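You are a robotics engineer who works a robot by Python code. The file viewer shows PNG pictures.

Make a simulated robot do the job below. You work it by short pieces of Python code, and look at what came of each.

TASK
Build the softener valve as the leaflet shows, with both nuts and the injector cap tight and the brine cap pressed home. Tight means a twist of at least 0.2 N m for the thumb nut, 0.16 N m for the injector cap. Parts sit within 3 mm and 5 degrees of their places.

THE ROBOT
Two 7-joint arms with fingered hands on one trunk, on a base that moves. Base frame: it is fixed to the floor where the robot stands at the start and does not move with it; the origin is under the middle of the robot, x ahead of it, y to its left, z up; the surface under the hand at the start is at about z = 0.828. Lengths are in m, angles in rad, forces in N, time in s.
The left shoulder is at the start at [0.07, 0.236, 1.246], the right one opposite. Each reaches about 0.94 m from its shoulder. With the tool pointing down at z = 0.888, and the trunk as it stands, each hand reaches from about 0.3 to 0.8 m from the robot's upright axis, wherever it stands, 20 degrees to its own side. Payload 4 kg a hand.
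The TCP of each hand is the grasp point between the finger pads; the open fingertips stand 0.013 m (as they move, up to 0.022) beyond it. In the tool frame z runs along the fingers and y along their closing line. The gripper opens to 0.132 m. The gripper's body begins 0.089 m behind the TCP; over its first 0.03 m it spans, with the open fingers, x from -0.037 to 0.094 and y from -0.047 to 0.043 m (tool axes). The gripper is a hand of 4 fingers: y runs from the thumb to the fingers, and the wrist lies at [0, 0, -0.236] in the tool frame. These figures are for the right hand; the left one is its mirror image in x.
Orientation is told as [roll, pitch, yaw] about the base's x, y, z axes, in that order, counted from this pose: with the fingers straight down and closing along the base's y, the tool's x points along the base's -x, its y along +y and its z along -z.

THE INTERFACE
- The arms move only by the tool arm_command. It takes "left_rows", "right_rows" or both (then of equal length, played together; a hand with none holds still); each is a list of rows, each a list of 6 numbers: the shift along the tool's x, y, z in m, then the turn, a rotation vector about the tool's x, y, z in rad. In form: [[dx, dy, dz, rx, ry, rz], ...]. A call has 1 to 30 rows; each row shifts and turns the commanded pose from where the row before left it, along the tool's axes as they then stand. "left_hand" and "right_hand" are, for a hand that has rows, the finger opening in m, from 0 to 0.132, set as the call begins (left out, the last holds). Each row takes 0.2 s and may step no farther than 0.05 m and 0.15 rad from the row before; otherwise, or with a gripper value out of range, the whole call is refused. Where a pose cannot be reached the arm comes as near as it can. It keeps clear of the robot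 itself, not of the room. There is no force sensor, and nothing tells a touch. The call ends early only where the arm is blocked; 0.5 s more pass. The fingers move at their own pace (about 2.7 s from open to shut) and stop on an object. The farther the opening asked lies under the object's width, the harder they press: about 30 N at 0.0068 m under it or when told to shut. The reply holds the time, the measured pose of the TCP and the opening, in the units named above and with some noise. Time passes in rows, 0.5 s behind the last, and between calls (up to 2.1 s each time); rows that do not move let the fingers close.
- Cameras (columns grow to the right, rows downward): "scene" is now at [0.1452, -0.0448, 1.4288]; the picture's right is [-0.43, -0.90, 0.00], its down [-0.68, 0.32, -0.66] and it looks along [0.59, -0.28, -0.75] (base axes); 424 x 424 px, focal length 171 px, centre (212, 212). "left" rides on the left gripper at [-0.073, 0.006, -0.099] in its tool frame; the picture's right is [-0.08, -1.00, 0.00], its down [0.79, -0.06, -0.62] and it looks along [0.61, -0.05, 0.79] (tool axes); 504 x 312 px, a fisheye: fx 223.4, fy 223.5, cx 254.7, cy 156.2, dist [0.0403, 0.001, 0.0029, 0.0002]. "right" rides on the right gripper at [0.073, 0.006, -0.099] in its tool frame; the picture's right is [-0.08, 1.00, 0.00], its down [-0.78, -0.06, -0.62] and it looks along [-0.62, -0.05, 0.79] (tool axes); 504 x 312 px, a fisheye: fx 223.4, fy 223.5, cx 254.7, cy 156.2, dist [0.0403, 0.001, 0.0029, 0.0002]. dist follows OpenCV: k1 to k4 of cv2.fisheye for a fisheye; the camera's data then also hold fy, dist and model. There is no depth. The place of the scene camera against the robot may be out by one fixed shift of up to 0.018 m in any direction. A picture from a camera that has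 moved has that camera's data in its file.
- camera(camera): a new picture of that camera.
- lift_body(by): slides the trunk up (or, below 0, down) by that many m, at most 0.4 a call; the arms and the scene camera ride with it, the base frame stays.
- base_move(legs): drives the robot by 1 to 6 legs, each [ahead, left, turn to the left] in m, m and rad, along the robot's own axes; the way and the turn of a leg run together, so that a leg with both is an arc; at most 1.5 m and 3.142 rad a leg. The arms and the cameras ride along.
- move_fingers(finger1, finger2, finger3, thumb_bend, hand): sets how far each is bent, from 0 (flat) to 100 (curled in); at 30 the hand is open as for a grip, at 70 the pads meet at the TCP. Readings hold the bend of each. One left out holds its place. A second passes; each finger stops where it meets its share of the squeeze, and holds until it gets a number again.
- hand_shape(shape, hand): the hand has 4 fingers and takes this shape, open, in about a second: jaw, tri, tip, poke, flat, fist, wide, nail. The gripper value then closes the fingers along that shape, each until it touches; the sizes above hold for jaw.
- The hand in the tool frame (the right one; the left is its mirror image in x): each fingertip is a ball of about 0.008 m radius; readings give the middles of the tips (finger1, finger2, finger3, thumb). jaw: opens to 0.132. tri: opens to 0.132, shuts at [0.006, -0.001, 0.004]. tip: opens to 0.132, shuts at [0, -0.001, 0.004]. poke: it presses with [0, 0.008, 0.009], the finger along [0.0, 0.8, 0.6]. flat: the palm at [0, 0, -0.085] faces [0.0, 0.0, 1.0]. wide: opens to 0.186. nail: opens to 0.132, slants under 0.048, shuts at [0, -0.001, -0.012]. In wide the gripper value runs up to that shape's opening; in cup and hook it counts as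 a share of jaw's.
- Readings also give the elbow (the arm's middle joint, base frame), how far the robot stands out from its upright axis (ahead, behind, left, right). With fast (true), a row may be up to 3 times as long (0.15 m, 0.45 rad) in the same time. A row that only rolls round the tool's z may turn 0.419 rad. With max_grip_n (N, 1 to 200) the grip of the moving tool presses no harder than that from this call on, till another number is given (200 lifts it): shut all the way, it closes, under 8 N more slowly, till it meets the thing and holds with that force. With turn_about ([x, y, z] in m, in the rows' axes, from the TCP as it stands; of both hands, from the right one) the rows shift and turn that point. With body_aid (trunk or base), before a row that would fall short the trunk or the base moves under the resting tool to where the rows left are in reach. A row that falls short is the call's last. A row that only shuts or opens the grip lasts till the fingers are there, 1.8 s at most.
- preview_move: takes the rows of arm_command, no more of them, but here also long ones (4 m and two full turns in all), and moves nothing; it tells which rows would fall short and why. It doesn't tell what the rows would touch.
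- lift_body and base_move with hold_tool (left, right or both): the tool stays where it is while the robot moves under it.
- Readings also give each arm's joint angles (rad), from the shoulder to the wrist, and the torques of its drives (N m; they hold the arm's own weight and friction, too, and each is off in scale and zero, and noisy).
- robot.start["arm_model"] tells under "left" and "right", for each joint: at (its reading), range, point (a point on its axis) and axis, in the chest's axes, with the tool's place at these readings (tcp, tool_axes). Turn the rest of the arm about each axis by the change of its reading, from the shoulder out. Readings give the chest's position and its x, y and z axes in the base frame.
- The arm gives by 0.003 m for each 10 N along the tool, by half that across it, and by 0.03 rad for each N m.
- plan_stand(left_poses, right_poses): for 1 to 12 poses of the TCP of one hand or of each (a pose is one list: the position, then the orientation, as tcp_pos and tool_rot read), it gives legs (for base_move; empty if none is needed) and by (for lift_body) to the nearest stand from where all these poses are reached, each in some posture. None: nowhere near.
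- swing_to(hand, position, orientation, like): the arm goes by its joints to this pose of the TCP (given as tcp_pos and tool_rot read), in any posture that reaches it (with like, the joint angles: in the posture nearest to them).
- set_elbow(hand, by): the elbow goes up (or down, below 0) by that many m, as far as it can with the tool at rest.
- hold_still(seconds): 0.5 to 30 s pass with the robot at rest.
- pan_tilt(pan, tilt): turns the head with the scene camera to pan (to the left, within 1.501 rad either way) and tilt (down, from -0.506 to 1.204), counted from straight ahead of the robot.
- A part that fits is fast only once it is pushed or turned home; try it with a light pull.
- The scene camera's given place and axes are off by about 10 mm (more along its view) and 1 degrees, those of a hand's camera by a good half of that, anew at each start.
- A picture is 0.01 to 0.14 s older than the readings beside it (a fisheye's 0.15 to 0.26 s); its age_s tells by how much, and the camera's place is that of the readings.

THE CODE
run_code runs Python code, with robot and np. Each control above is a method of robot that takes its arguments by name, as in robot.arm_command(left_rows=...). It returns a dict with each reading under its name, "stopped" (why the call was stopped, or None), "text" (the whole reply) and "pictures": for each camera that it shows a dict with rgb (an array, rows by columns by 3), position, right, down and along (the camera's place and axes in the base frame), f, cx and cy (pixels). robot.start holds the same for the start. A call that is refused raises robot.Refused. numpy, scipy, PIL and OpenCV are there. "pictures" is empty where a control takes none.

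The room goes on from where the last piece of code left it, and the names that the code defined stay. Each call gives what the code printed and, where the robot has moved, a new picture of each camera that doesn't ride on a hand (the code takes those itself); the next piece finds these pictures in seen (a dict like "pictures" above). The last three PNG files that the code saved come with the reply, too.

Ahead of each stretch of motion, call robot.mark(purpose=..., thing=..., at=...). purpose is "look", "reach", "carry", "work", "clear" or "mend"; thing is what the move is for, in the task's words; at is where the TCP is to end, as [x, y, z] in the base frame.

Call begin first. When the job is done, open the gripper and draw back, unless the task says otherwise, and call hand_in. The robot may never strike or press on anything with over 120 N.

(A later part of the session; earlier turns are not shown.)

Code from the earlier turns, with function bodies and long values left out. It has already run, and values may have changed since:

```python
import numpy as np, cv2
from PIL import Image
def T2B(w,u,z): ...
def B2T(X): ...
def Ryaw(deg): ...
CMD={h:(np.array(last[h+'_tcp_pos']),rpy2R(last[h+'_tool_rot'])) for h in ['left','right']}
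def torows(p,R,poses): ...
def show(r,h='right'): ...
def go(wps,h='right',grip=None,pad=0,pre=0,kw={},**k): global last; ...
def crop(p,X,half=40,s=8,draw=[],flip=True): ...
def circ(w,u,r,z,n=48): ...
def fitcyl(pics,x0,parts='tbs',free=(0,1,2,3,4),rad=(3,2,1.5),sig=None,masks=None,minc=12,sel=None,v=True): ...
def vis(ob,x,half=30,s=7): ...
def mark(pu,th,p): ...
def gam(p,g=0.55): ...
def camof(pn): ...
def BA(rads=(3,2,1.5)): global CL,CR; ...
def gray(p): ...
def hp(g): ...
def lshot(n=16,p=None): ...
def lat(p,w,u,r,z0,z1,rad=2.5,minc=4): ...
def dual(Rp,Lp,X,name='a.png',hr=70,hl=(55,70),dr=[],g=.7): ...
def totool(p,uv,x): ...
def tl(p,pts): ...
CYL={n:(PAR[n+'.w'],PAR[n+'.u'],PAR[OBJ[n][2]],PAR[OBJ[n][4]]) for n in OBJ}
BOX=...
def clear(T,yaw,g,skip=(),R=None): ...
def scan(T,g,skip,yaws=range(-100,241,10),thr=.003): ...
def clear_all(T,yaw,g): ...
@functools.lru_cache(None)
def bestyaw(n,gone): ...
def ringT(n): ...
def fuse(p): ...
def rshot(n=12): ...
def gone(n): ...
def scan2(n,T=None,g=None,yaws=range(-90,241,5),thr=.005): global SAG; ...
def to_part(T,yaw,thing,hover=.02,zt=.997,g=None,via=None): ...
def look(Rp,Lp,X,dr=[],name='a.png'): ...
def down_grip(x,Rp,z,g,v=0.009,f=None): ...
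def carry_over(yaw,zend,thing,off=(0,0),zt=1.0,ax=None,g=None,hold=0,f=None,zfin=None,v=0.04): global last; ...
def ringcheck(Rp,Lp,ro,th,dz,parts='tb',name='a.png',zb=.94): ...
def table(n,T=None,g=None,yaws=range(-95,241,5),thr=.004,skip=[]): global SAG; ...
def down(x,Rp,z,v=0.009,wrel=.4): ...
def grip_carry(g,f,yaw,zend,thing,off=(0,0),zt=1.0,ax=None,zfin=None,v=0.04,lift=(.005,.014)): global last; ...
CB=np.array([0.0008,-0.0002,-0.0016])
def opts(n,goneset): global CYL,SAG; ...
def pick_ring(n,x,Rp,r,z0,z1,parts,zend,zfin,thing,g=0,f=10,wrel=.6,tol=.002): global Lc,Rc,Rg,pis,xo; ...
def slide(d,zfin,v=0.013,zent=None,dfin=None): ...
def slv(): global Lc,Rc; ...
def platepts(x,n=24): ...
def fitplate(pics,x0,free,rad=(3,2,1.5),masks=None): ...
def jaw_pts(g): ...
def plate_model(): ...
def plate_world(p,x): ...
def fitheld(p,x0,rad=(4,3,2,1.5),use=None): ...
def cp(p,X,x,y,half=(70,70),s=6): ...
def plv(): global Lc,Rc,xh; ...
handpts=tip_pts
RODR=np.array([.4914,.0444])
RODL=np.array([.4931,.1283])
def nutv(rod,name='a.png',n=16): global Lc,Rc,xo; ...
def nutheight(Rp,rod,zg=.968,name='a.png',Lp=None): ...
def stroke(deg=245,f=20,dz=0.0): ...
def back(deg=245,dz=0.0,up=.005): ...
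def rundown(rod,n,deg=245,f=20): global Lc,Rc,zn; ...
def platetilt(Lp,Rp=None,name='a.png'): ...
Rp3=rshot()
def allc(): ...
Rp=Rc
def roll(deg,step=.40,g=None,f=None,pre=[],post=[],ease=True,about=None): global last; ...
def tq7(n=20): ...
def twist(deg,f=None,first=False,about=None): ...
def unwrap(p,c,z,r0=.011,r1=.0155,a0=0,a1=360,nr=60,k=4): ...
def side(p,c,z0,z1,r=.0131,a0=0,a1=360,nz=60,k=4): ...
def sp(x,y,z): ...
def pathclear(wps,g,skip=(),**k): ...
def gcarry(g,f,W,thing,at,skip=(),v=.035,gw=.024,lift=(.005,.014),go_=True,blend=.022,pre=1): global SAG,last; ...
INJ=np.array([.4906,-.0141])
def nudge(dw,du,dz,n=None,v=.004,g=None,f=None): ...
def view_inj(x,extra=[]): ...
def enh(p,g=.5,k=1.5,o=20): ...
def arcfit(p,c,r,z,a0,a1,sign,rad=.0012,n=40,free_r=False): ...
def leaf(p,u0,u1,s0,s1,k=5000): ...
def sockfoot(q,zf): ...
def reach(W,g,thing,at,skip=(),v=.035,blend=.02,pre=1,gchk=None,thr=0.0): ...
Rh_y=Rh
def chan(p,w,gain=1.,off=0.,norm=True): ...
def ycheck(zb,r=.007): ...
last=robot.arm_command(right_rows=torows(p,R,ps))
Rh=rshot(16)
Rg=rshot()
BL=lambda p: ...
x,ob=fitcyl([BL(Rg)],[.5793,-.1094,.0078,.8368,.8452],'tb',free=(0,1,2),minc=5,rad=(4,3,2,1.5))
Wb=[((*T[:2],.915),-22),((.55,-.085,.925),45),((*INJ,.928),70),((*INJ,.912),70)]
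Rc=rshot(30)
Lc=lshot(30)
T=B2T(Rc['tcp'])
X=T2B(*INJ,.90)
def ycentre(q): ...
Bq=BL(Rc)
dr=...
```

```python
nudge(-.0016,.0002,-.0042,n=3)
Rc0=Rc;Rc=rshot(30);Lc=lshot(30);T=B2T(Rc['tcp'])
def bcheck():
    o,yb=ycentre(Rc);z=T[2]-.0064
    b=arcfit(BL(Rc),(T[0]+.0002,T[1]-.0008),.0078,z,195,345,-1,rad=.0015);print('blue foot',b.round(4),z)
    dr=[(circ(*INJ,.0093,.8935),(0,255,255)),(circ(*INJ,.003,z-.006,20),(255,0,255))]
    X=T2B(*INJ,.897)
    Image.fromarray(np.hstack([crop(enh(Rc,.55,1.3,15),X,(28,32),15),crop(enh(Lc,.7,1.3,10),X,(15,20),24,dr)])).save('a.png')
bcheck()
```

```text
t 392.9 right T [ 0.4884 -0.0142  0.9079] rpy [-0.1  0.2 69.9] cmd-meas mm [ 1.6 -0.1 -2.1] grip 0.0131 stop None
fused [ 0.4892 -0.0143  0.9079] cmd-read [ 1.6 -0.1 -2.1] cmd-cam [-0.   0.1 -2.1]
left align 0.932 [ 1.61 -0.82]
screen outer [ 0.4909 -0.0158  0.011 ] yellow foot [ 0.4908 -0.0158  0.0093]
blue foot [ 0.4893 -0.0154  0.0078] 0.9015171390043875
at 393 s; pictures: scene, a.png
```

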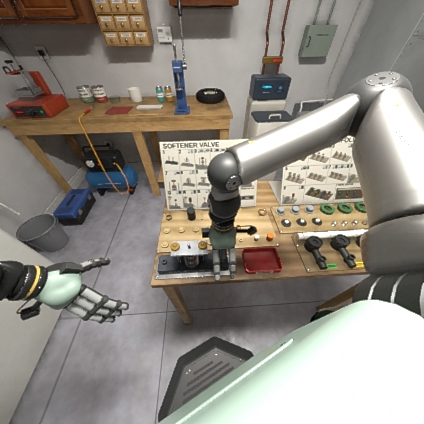

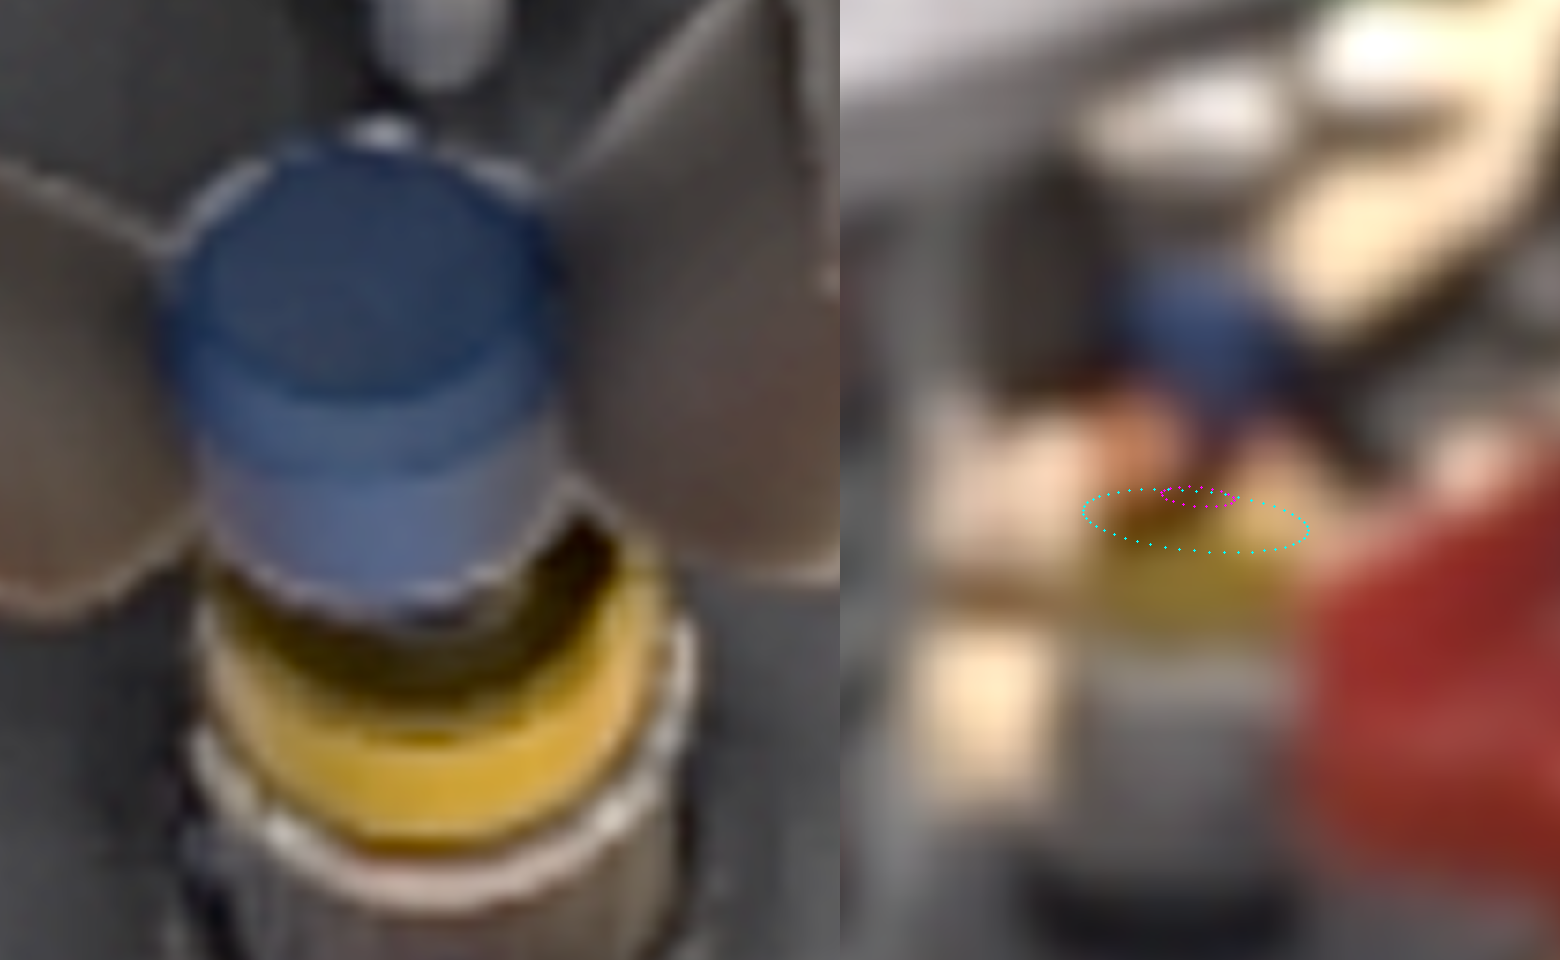

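```python
nudge(.0015,0,-.0008,n=2)
Rc0=Rc;Rc=rshot(30);Lc=lshot(30);T=B2T(Rc['tcp']);bcheck()
```

```text
t 393.7 right T [ 0.4917 -0.0146  0.9068] rpy [-0.1  0.2 69.9] cmd-meas mm [-0.2  0.3 -1.8] grip 0.0131 stop None
fused [ 0.4914 -0.0143  0.9067] cmd-read [-0.2  0.3 -1.8] cmd-cam [ 0.3 -0.2 -1.6]
left align 0.935 [ 1.54 -0.75]
screen outer [ 0.4909 -0.0129  0.011 ] yellow foot [ 0.4923 -0.0158  0.0093]
blue foot [ 0.4915 -0.0154  0.0078] 0.9002878953873551
at 394 s; pictures: scene, a.png
```

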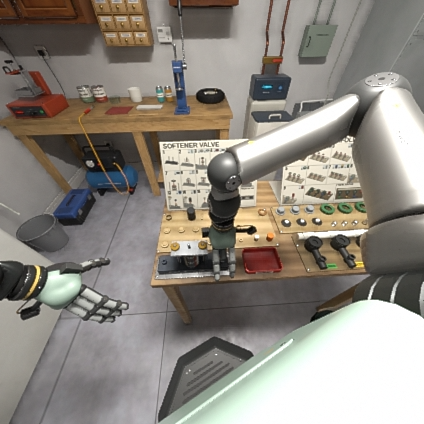

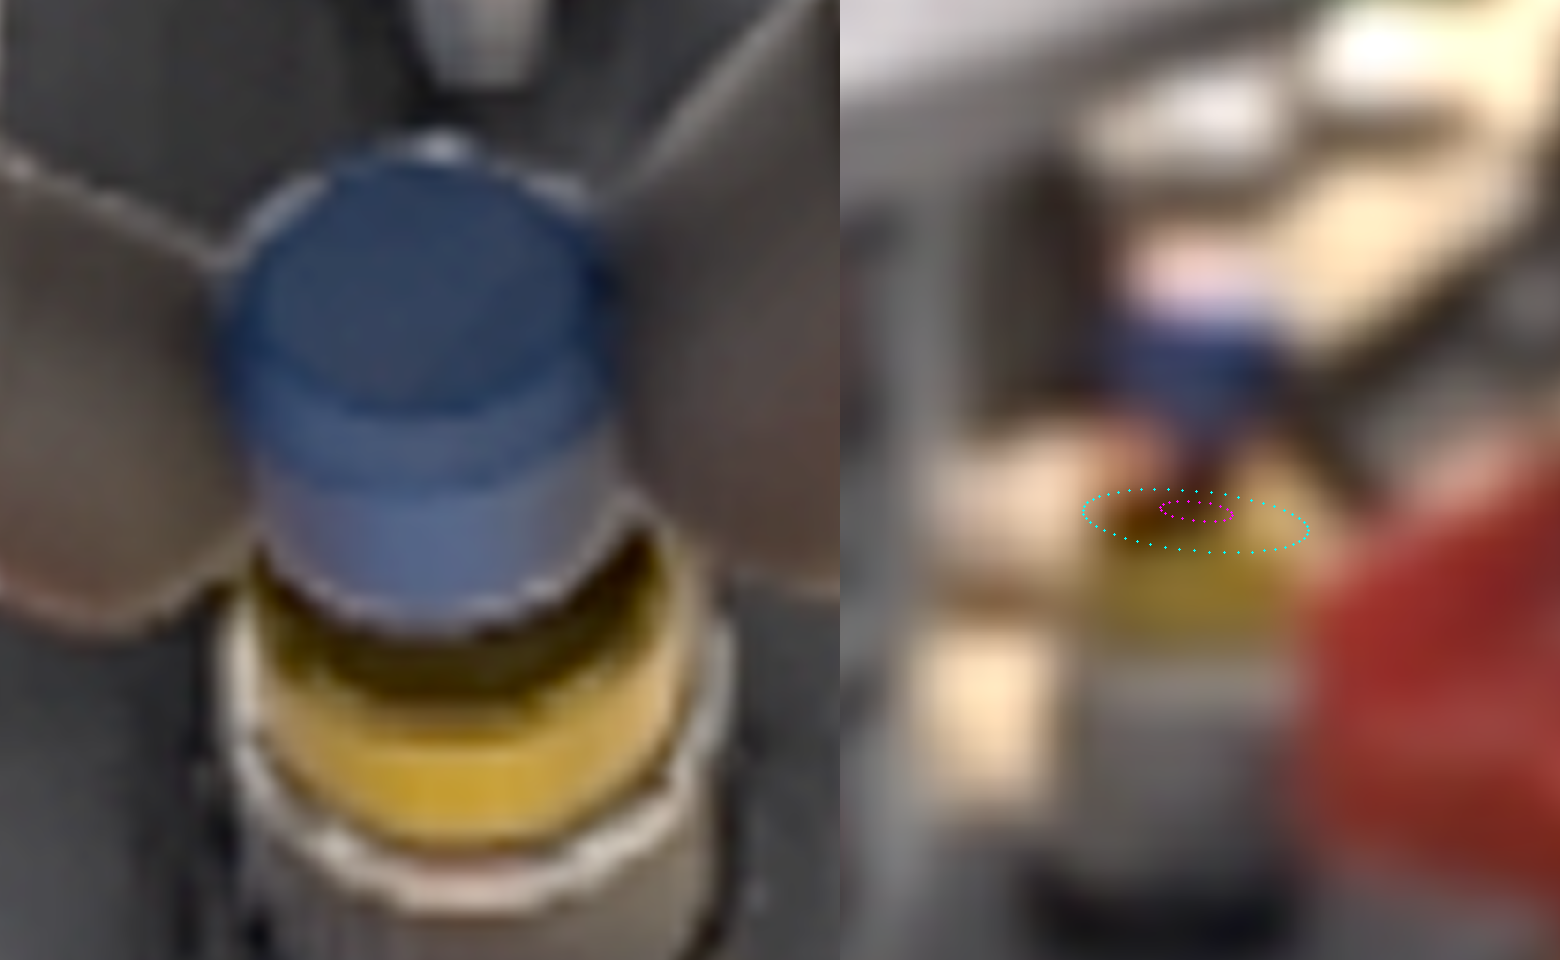

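```python
p,R=CMD['right']
ps=[(p+T2B(*d),R) for d in [(.0007,0,0),(.0007,0,-.001),(.0007,0,-.0035)]]
last=robot.arm_command(right_rows=torows(p,R,ps));CMD['right']=ps[-1];show(last)
Rc1=Rc;Rc=rshot(30);Lc=lshot(30);T=B2T(Rc['tcp']);bcheck()
Image.fromarray(np.hstack([crop(enh(q,.55,1.3,15),q['tcp']+[0,0,-.008],(28,32),12) for q in (Rc1,Rc)])).save('b.png')
print(last['right_fingertips'])
```

```text
t 394.5 right T [ 0.4905 -0.0149  0.9022] rpy [-0.1  0.2 69.9] cmd-meas mm [ 1.7  0.6 -0.7] grip 0.0131 stop None
fused [ 0.491  -0.0134  0.9025] cmd-read [ 1.7  0.6 -0.7] cmd-cam [ 0.7 -2.5 -1.3]
left align 0.933 [ 1.54 -0.75]
screen outer [ 0.4912 -0.0154  0.011 ] yellow foot [ 0.4912 -0.0157  0.0093]
blue foot [ 0.491  -0.0143  0.0078] 0.8960856627666418
[[0.023, 0.079, 0.003], [-0.0003, 0.0132, 0.0051], [-0.0233, 0.084, 0.0015], [-0.0006, -0.0152, 0.0032]]
at 395 s; pictures: scene, a.png, b.png
```

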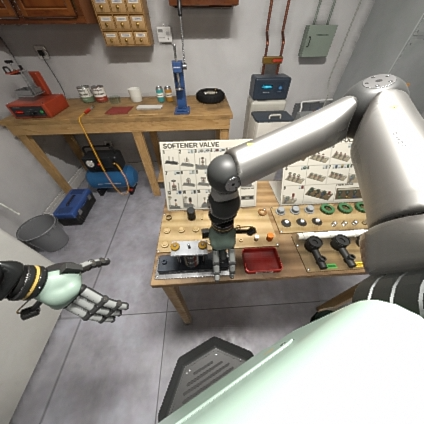

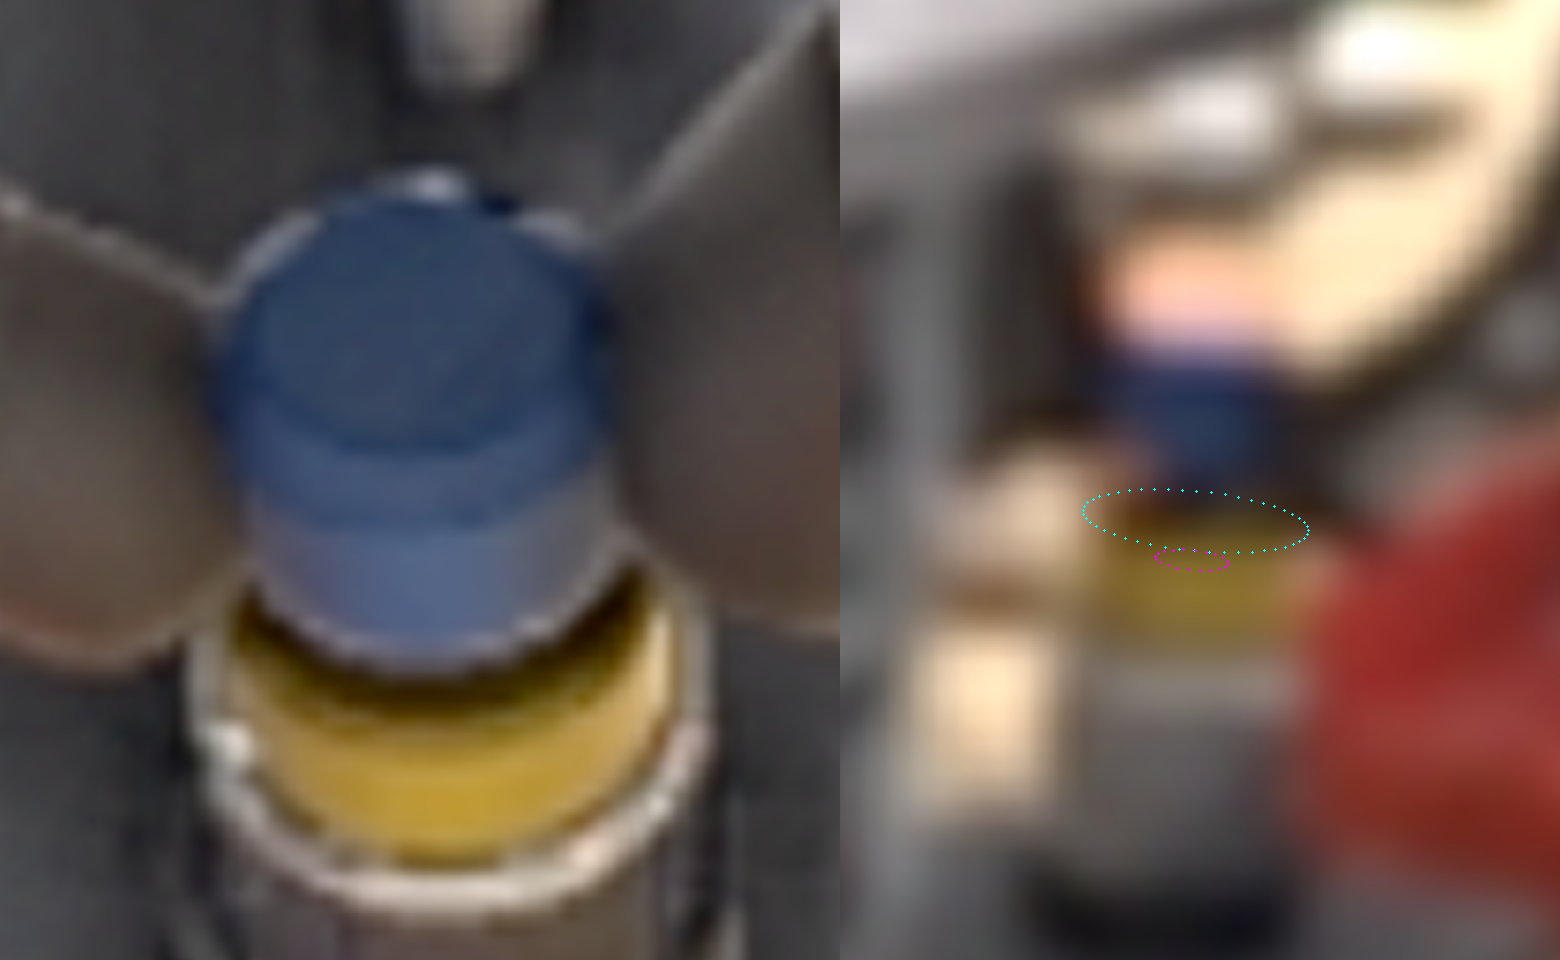

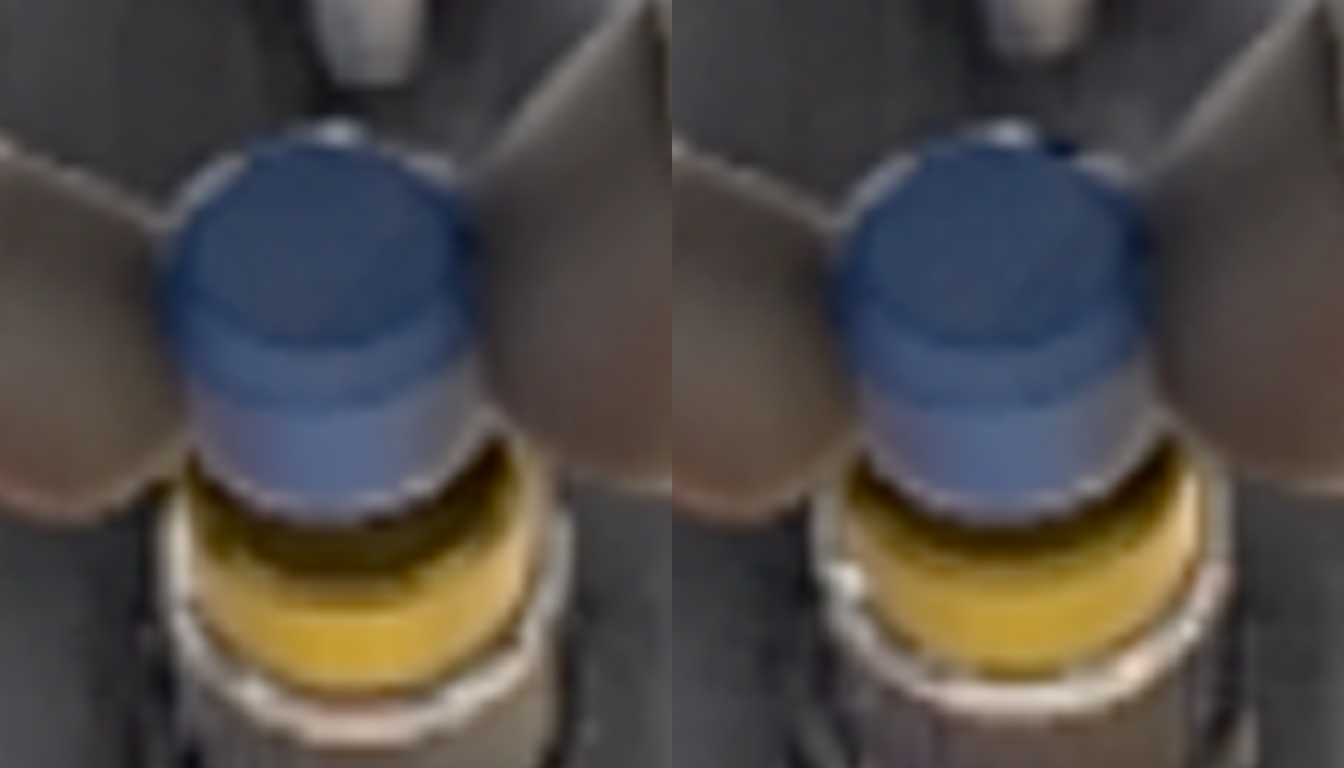

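```python
nudge(0,-.0002,-.0032,n=3)
Rc2=rshot(16);print(last['right_fingertips'])
ok=abs(B2T(CMD['right'][0]-Rc2['tcp'])[2])<.0042
Image.fromarray(np.hstack([crop(enh(q,.55,1.3,15),q['tcp']+[0,0,-.008],(28,32),12) for q in (Rc,Rc2)])).save('b.png')
```

```text
t 395.4 right T [ 0.4912 -0.0136  0.9011] rpy [-0.1  0.2 69.9] cmd-meas mm [ 1.  -0.9 -2.8] grip 0.0131 stop None
fused [ 0.4913 -0.0142  0.9008] cmd-read [ 1.  -0.9 -2.8] cmd-cam [ 0.7  0.2 -2.2]
[[0.023, 0.079, 0.003], [-0.0003, 0.0132, 0.0051], [-0.0233, 0.084, 0.0015], [-0.0006, -0.0152, 0.0032]]
at 395 s; pictures: scene, b.png
```

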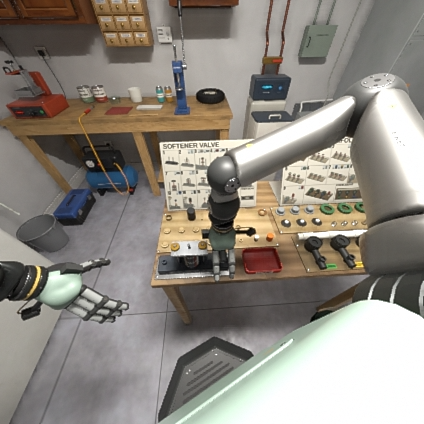

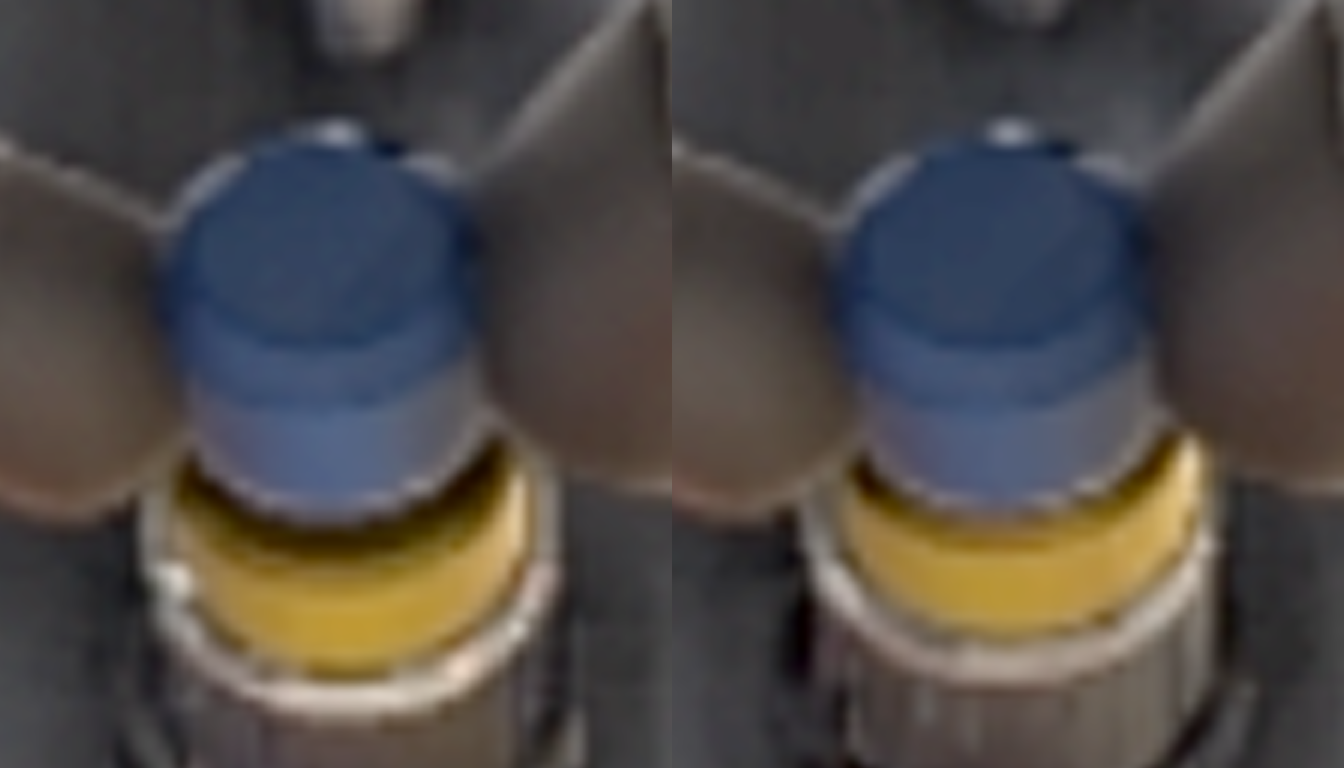

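```python
CYL['inj4']=(*INJ,.008,.904)
sk=['inj','inj2','inj3','inj4','cap']
def clear2(T,yaw,g,skip=(),R=None):
    """as clear, but the top plate is a slab and the nuts float on it"""
    H=handpts(g);R=Ryaw(yaw) if R is None else R;P=B2T(H[:,:3]@R.T+T2B(*T))
    best=clear(T,yaw,g,list(skip)+['top','nutR','nutL'],R)
    def sd(dh,dz): return np.hypot(np.maximum(dh,0),np.maximum(dz,0))+np.minimum(np.maximum(dh,dz),0)
    w0,w1,u0,u1,z=BOX['top'];dh=sd(np.maximum(w0-P[:,0],P[:,0]-w1),np.maximum(u0-P[:,1],P[:,1]-u1))
    best=min(best,((sd(dh,np.abs(P[:,2]-.9457)-.0035)-H[:,3]).min(),'top'))
    for n,c in (('nutR',RODR),('nutL',RODL)):
        best=min(best,((sd(np.hypot(P[:,0]-c[0],P[:,1]-c[1])-.0132,np.abs(P[:,2]-.956)-.0075)-H[:,3]).min(),n))
    return best
for z in (.904,.909,.914):
  for g,sg in ((.033,True),(.042,False)):
    SAG=sg;print(z,g,' '.join('%d:%.0f'%(y,clear2([*INJ,z],y,g,sk)[0]*1e3) for y in range(10,131,5)))
SAG=False
for z in (.96,.95,.94,.93,.92): print(z,clear2([*INJ,z],105,.033,sk),clear2([*INJ,z],100,.033,sk))
# cap geometry
for q,n in ((Rp,'Rp'),(Rp3,'Rp3'),(Rh_y,'y')): print(n);fitcyl([q],[.715,.0885,.018,.8305,.881],'tbs',free=(0,1,2,4),minc=6)
```

```text
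0.904 0.033 10:-14 15:-13 20:-12 25:-7 30:-3 35:1 40:4 45:8 50:12 55:16 60:20 65:25 70:28 75:28 80:26 85:22 90:18 95:14 100:10 105:6 110:1 115:-3 120:-7 125:-11 130:-14
0.904 0.042 10:-14 15:-11 20:-7 25:-3 30:1 35:4 40:8 45:11 50:15 55:18 60:22 65:25 70:28 75:28 80:27 85:23 90:19 95:15 100:10 105:6 110:2 115:-3 120:-7 125:-12 130:-14
0.909 0.033 10:-14 15:-14 20:-10 25:-5 30:-1 35:3 40:7 45:10 50:14 55:18 60:22 65:26 70:30 75:30 80:26 85:22 90:18 95:14 100:10 105:6 110:2 115:-3 120:-6 125:-9 130:-11
0.909 0.042 10:-13 15:-9 20:-4 25:0 30:4 35:8 40:11 45:14 50:18 55:21 60:25 65:28 70:32 75:30 80:27 85:23 90:19 95:15 100:10 105:6 110:2 115:-3 120:-7 125:-11 130:-12
0.914 0.033 10:-13 15:-13 20:-8 25:-3 30:1 35:6 40:9 45:13 50:16 55:20 60:24 65:28 70:32 75:29 80:26 85:22 90:18 95:14 100:10 105:6 110:2 115:-1 120:-5 125:-7 130:-9
0.914 0.042 10:-11 15:-7 20:-2 25:3 30:7 35:11 40:14 45:17 50:20 55:24 60:27 65:31 70:33 75:30 80:26 85:23 90:19 95:15 100:11 105:6 110:2 115:-2 120:-6 125:-9 130:-10
0.96 (np.float64(0.019504074446839367), 'top') (np.float64(0.02134983058461478), 'top')
0.95 (np.float64(0.01689694429202195), 'top') (np.float64(0.018965584513867543), 'top')
0.94 (np.float64(0.014135219103022345), 'top') (np.float64(0.0165381628835503), 'top')
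0.93 (np.float64(0.01030291291863257), 'top') (np.float64(0.013349227730809137), 'top')
0.92 (np.float64(0.0074448388032279465), 'top') (np.float64(0.01114646462445378), 'top')
Rp
[0.715  0.0885 0.018  0.8305 0.881 ] med res 0.0 n 4
Rp3
[0.7134 0.0913 0.0193 0.8305 0.8744] med res 0.19 n 63
y
[0.7141 0.0885 0.0179 0.8305 0.8824] med res 0.06 n 68
at 395 s; pictures: none, as the robot has not moved
```

```python
T=B2T(CMD['right'][0])-CB;Tc=(.7145,.0885);CYL['cap']=(*Tc,.018,.882)
mark('clear','blue nozzle',CMD['right'][0]+[0,0,.03])
reach([((*T[:2],.935),70),((.62,-.01,.94),82),((*Tc,.93),100),((*Tc,.904),100)],.046,'injector cap',(*Tc,.878),skip=['inj'],gchk=.035,pre=1)
Rh=rshot(16);Rh_c=Rh;Lc=lshot(30)
xc,ob=fitcyl([Rh],[*Tc,.018,.8305,.8808],'tbs',free=(0,1,2),minc=6,rad=(5,3,2,1.5))
Image.fromarray(vis(ob,xc,60,7)).save('a.png')
X=T2B(*INJ,.885)
dr=[(circ(*INJ,.0114,.8845),(0,255,255)),(circ(*INJ,.0093,.8935),(255,0,255)),(circ(*INJ,.0078,.9025),(0,255,0))]
Image.fromarray(np.hstack([crop(enh(Lc,.7,1.2,10),X,(17,26),16,dr),crop(enh(Rh,.7,1.1,0),X,(34,26),16,dr)])).save('b.png')
```

```text
11 rows 10(inj4) 19 25 25 30 25 34 38 35 20 11
t 399.5 right T [0.7159 0.0887 0.9041] rpy [-0.2  0.1 99.9] cmd-meas mm [-0.6 -0.4 -2.1] grip 0.0457 stop None
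fused [0.7159 0.0883 0.9039] cmd-read [-0.6 -0.4 -2.1] cmd-cam [-0.6  0.4 -1.6]
left align 0.966 [ 1.57 -0.55]
[0.7148 0.089  0.018  0.8305 0.8808] med res 0.23 n 66
at 400 s; pictures: scene, a.png, b.png
```

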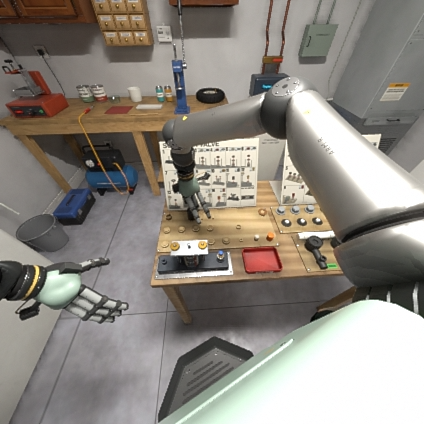

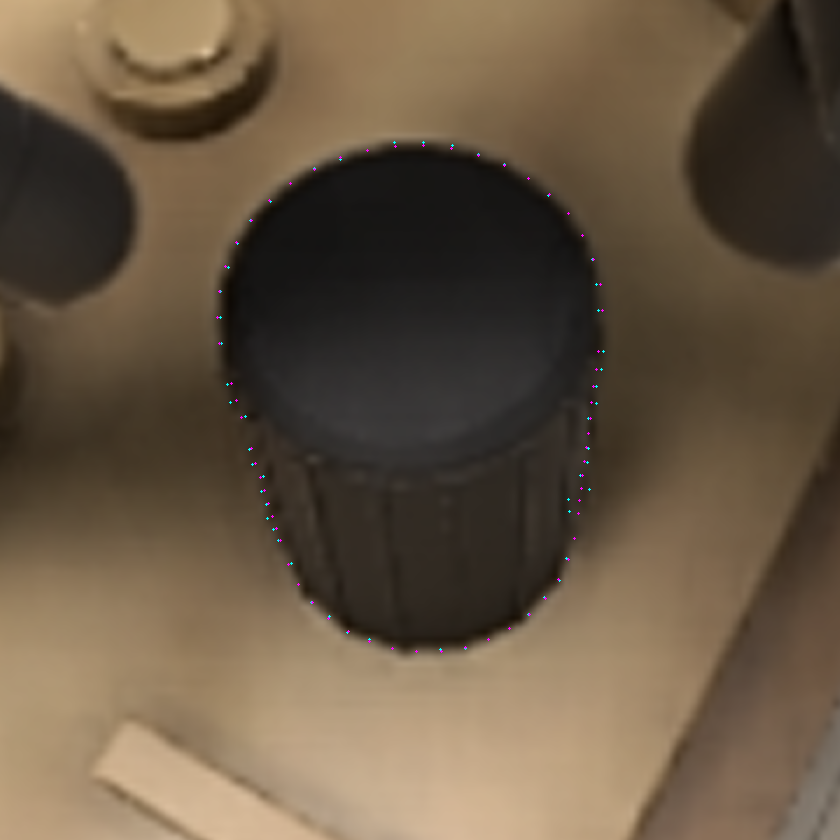

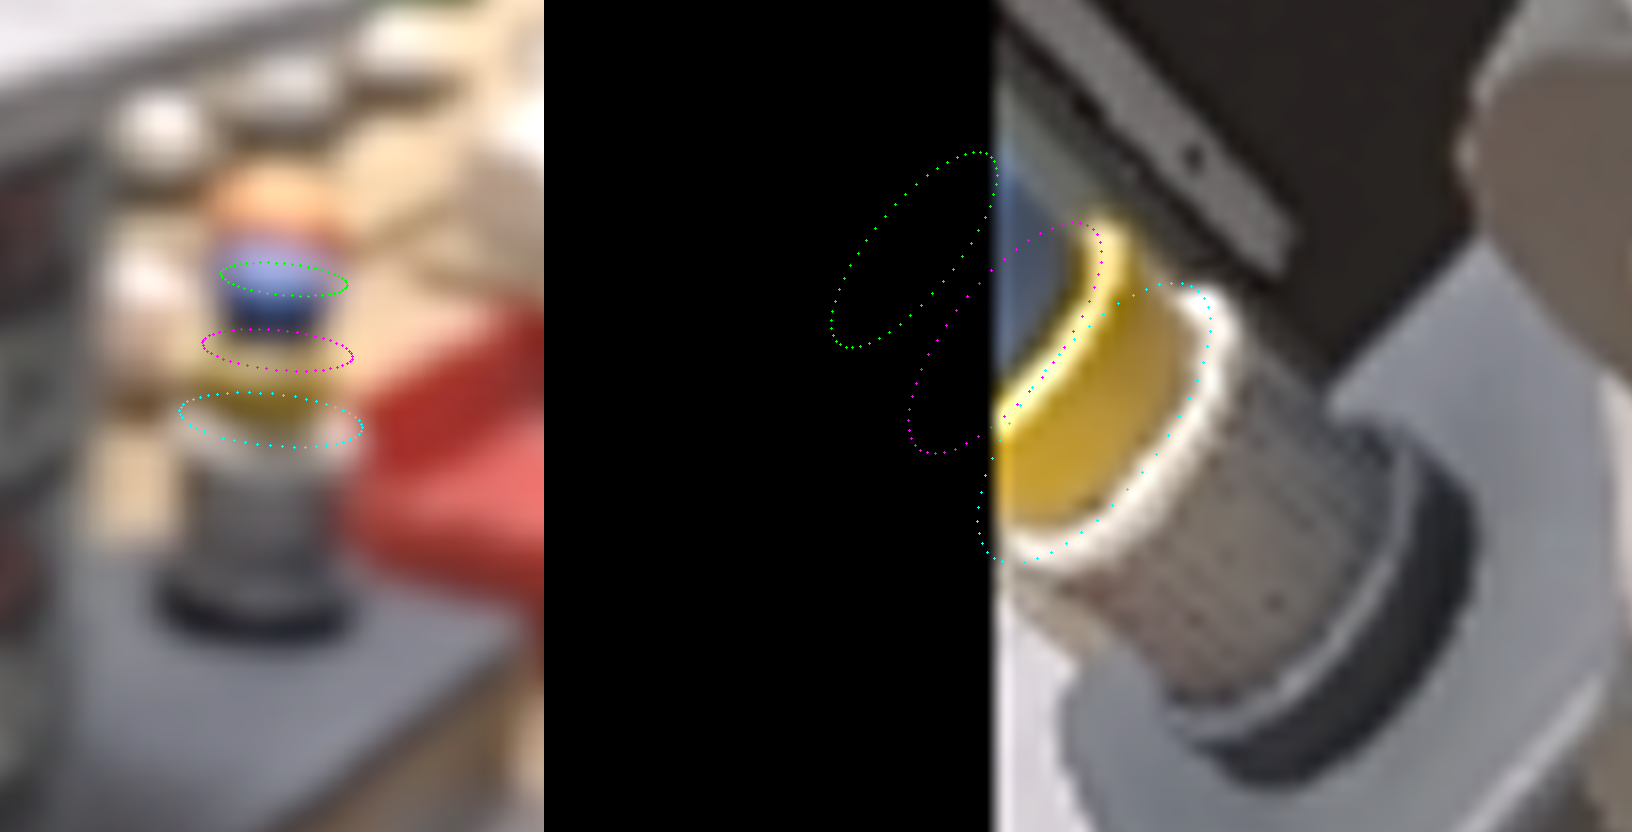

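```python
down((.7148,.089),Rh,.878,wrel=.4,v=.01)
Rg=rshot()
T=B2T(Rg['tcp']);x,ob=fitcyl([Rg],[.7148,.089,.018,.8305,.8808],'tb',free=(0,1),minc=5,rad=(4,3,2,1.5))
print('part-tcp tool',(Rg['R'].T@T2B(*(x[:2]-T[:2]),0)*1e3).round(1))
Image.fromarray(vis(ob,x,70,6)).save('a.png')
Wc=[((*T[:2],.935),100),((.60,-.012,.972),102),((*INJ,.970),103),((*INJ,.956),103)]
gcarry(0.0,18,Wc,'injector cap',(*INJ,.91),skip=['cap'],go_=False,gw=.033)
```

```text
t 401.4 right T [0.7145 0.0883 0.878 ] rpy [-0.1  0.1 99.9] cmd-meas mm [ 0.5  0.6 -1.9] grip 0.0457 stop None
fused [0.7139 0.0883 0.8779] cmd-read [ 0.5  0.6 -1.9] cmd-cam [ 1.8  0.6 -1.7]
[0.7148 0.0883 0.018  0.8305 0.8808] med res 0.2 n 42
part-tcp tool [ 0.5 -0.8  0. ]
13 rows 29 38 53 81 58 44 44 54 58 50 28 22 19
every row is in reach
right fingertips at the last pose, as now bent (base frame): [[0.356, -0.241, 0.967], [0.42, -0.203, 0.95], [0.345, -0.196, 0.968], [0.481, -0.188, 0.952]]
at 401 s; pictures: scene, a.png
```

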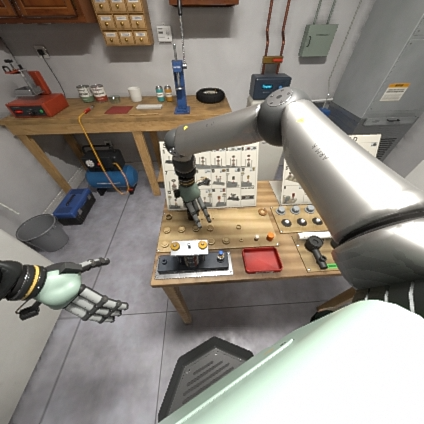

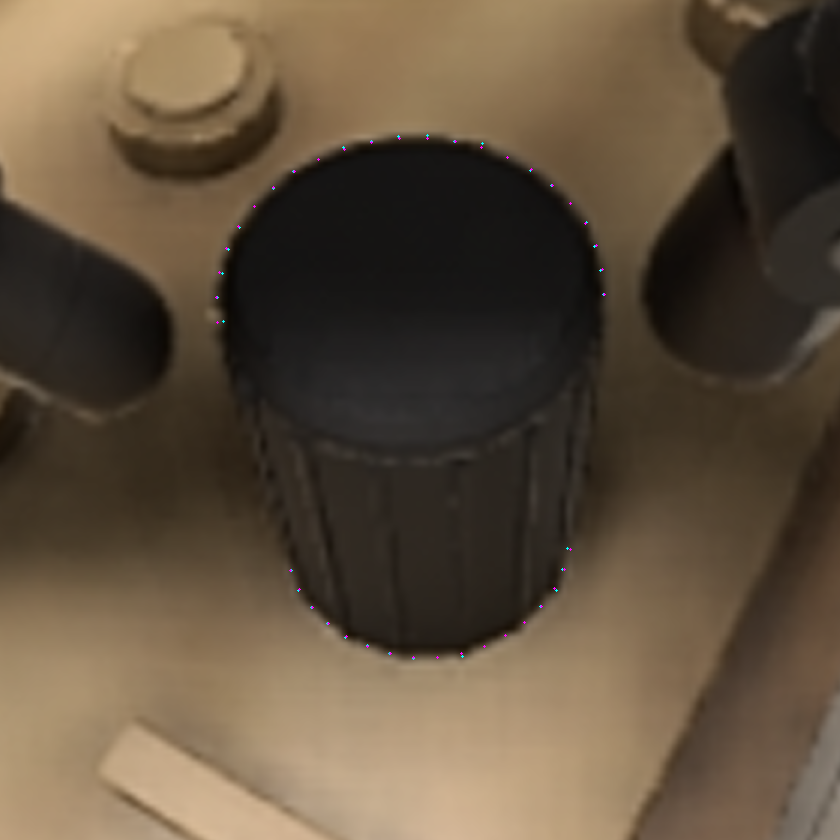

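```python
Rgc=Rg
Wc[-1]=((.4903,-.0139,.956),103)
gcarry(0.0,18,Wc,'injector cap',(*INJ,.91),skip=['cap'],gw=.033,v=.03)
gone('cap')
Rc=rshot(24);Lc=lshot(30);T=B2T(Rc['tcp']);print(last['right_fingertips'])
def cappose(Rp_,dz0=.004):
    T=B2T(Rp_['tcp']);G=gam(Rp_,.5)
    xt,ob=fitcyl([G],[*T[:2],.018,T[2]+dz0-.0503,T[2]+dz0],'T',free=(0,1),minc=3,rad=(5,3,2,1.5),v=False)
    xb,ob2=fitcyl([G],[*T[:2],.018,T[2]+dz0-.0503,T[2]+dz0],'b',free=(0,1),minc=3,rad=(5,3,2,1.5),v=False)
    print('top',xt[:2].round(4),'tool',(Rp_['R'].T@T2B(*(xt[:2]-T[:2]),0)*1e3).round(1),'bottom',xb[:2].round(4),'tool',(Rp_['R'].T@T2B(*(xb[:2]-T[:2]),0)*1e3).round(1))
    return xt,xb
xt,xb=cappose(Rc)
def capview(xt,xb,zc=.91,name='a.png'):
    dr=[(circ(*xt[:3],xt[4]),(255,0,255)),(circ(*xb[:3],xb[3]),(255,0,255)),(circ(*INJ,.0114,.8845),(0,255,255)),(circ(*INJ,.014,.8595),(0,255,255))]
    X=T2B(*INJ,zc)
    Image.fromarray(np.hstack([crop(enh(Rc,.5,1.3,15),X,(45,68),7,dr),crop(enh(Lc,.7,1.2,10),X,(25,47.6),10,dr)])).save(name)
capview(xt,xb)
```

```text
15 rows 29 38 50 77 68 51 43 44 52 59 55 41 26 22 19
t 405.8 right T [ 0.4892 -0.0151  0.9565] rpy [  0.    0.2 103.1] cmd-meas mm [ 1.9  1.  -2.5] grip 0.0314 stop None
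fused [ 0.4892 -0.0149  0.9562] cmd-read [ 1.9  1.  -2.5] cmd-cam [ 1.8  0.7 -2. ]
left align 0.915 [ 1.7  -0.88]
[[0.0229, 0.0806, 0.0025], [-0.0001, 0.0217, 0.0051], [-0.0233, 0.0782, 0.0035], [0.0003, -0.0247, 0.0024]]
top [ 0.4893 -0.0146] tool [-0.2 -0.3 -0. ] bottom [ 0.4901 -0.0137] tool [-0.6 -1.4 -0. ]
at 406 s; pictures: scene, a.png
```

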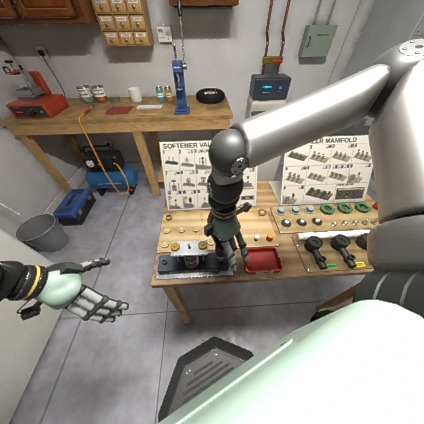

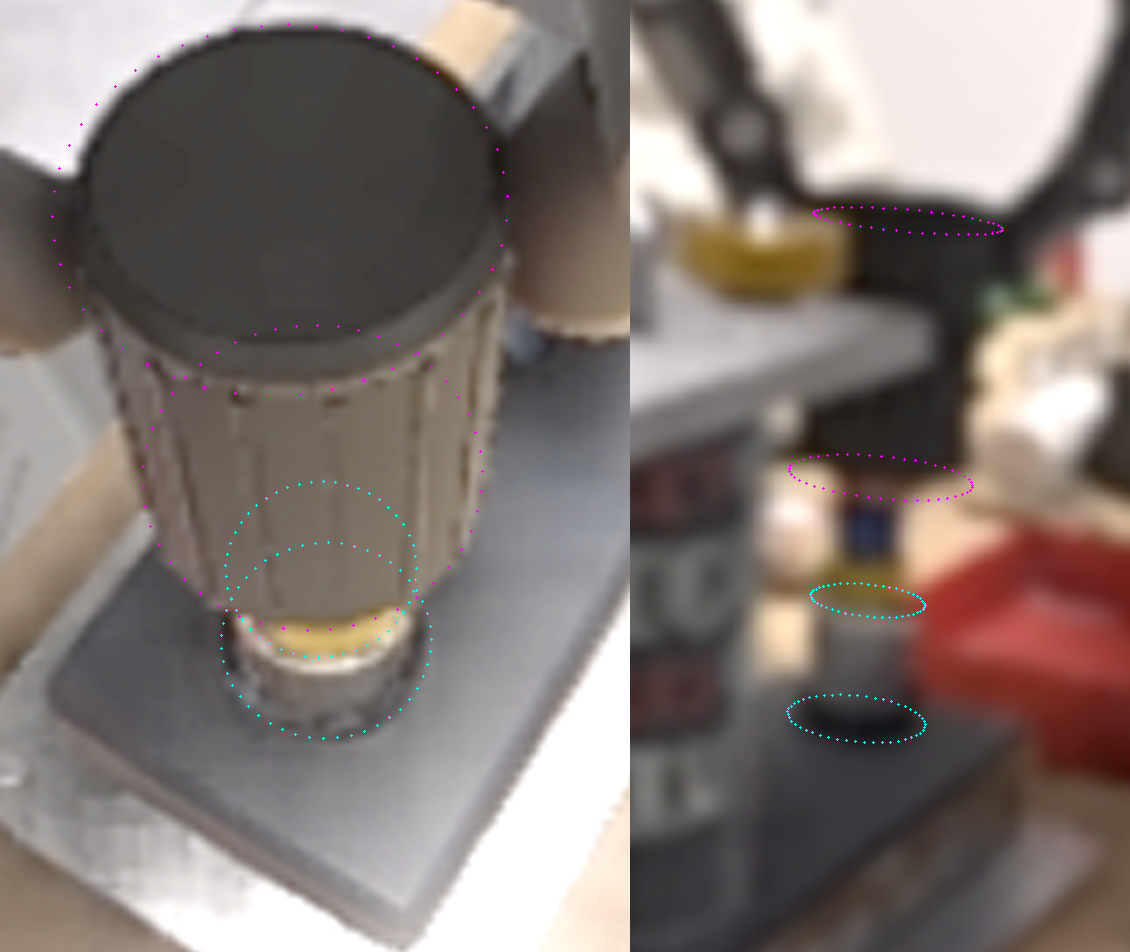

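```python
xt,xb=cappose(Rc,.0055)
p,R=CMD['right']
go([(p+T2B(-.0002,-.0003,-.006),R),(p+T2B(-.0002,-.0003,-.0435),R)],v=.008,blend=.002)
Rc0=Rc;Rc=rshot(30);Lc=lshot(30);xt,xb=cappose(Rc,.0055)
print('socket',arcfit(Rc,INJ,.014,.8595,250,360,+1).round(4),last['right_fingertips'])
capview(xt,xb,.885)
dr=[(circ(*xb[:3],xb[3]),(255,0,255)),(circ(*INJ,.014,.8595),(0,255,255))]
Image.fromarray(np.hstack([crop(enh(Rc,.45,1.6,25),T2B(*INJ,.865),(32,32),12,dr),crop(enh(Lc,.55,1.5,20),T2B(*INJ,.865),(19.2,19.2),20,dr)])).save('b.png')
```

```text
top [ 0.4897 -0.0151] tool [ 0.4 -0.3  0. ] bottom [ 0.4894 -0.015 ] tool [ 0.1 -0.1  0. ]
t 407.8 right T [ 0.489  -0.015   0.9119] rpy [0.000e+00 1.000e-01 1.031e+02] cmd-meas mm [ 1.9  0.6 -1.4] grip 0.0311 stop None
fused [ 0.4892 -0.015   0.912 ] cmd-read [ 1.9  0.6 -1.4] cmd-cam [ 1.6  0.6 -1.7]
left align 0.935 [ 1.61 -0.74]
top [ 0.4897 -0.0152] tool [ 0.5 -0.3  0. ] bottom [ 0.49   -0.0135] tool [-0.8 -1.5 -0. ]
socket [ 0.4911 -0.013   0.014 ] [[0.0229, 0.0806, 0.0025], [-0.0001, 0.0217, 0.0051], [-0.0233, 0.0782, 0.0035], [0.0003, -0.0247, 0.0024]]
at 408 s; pictures: scene, a.png, b.png
```

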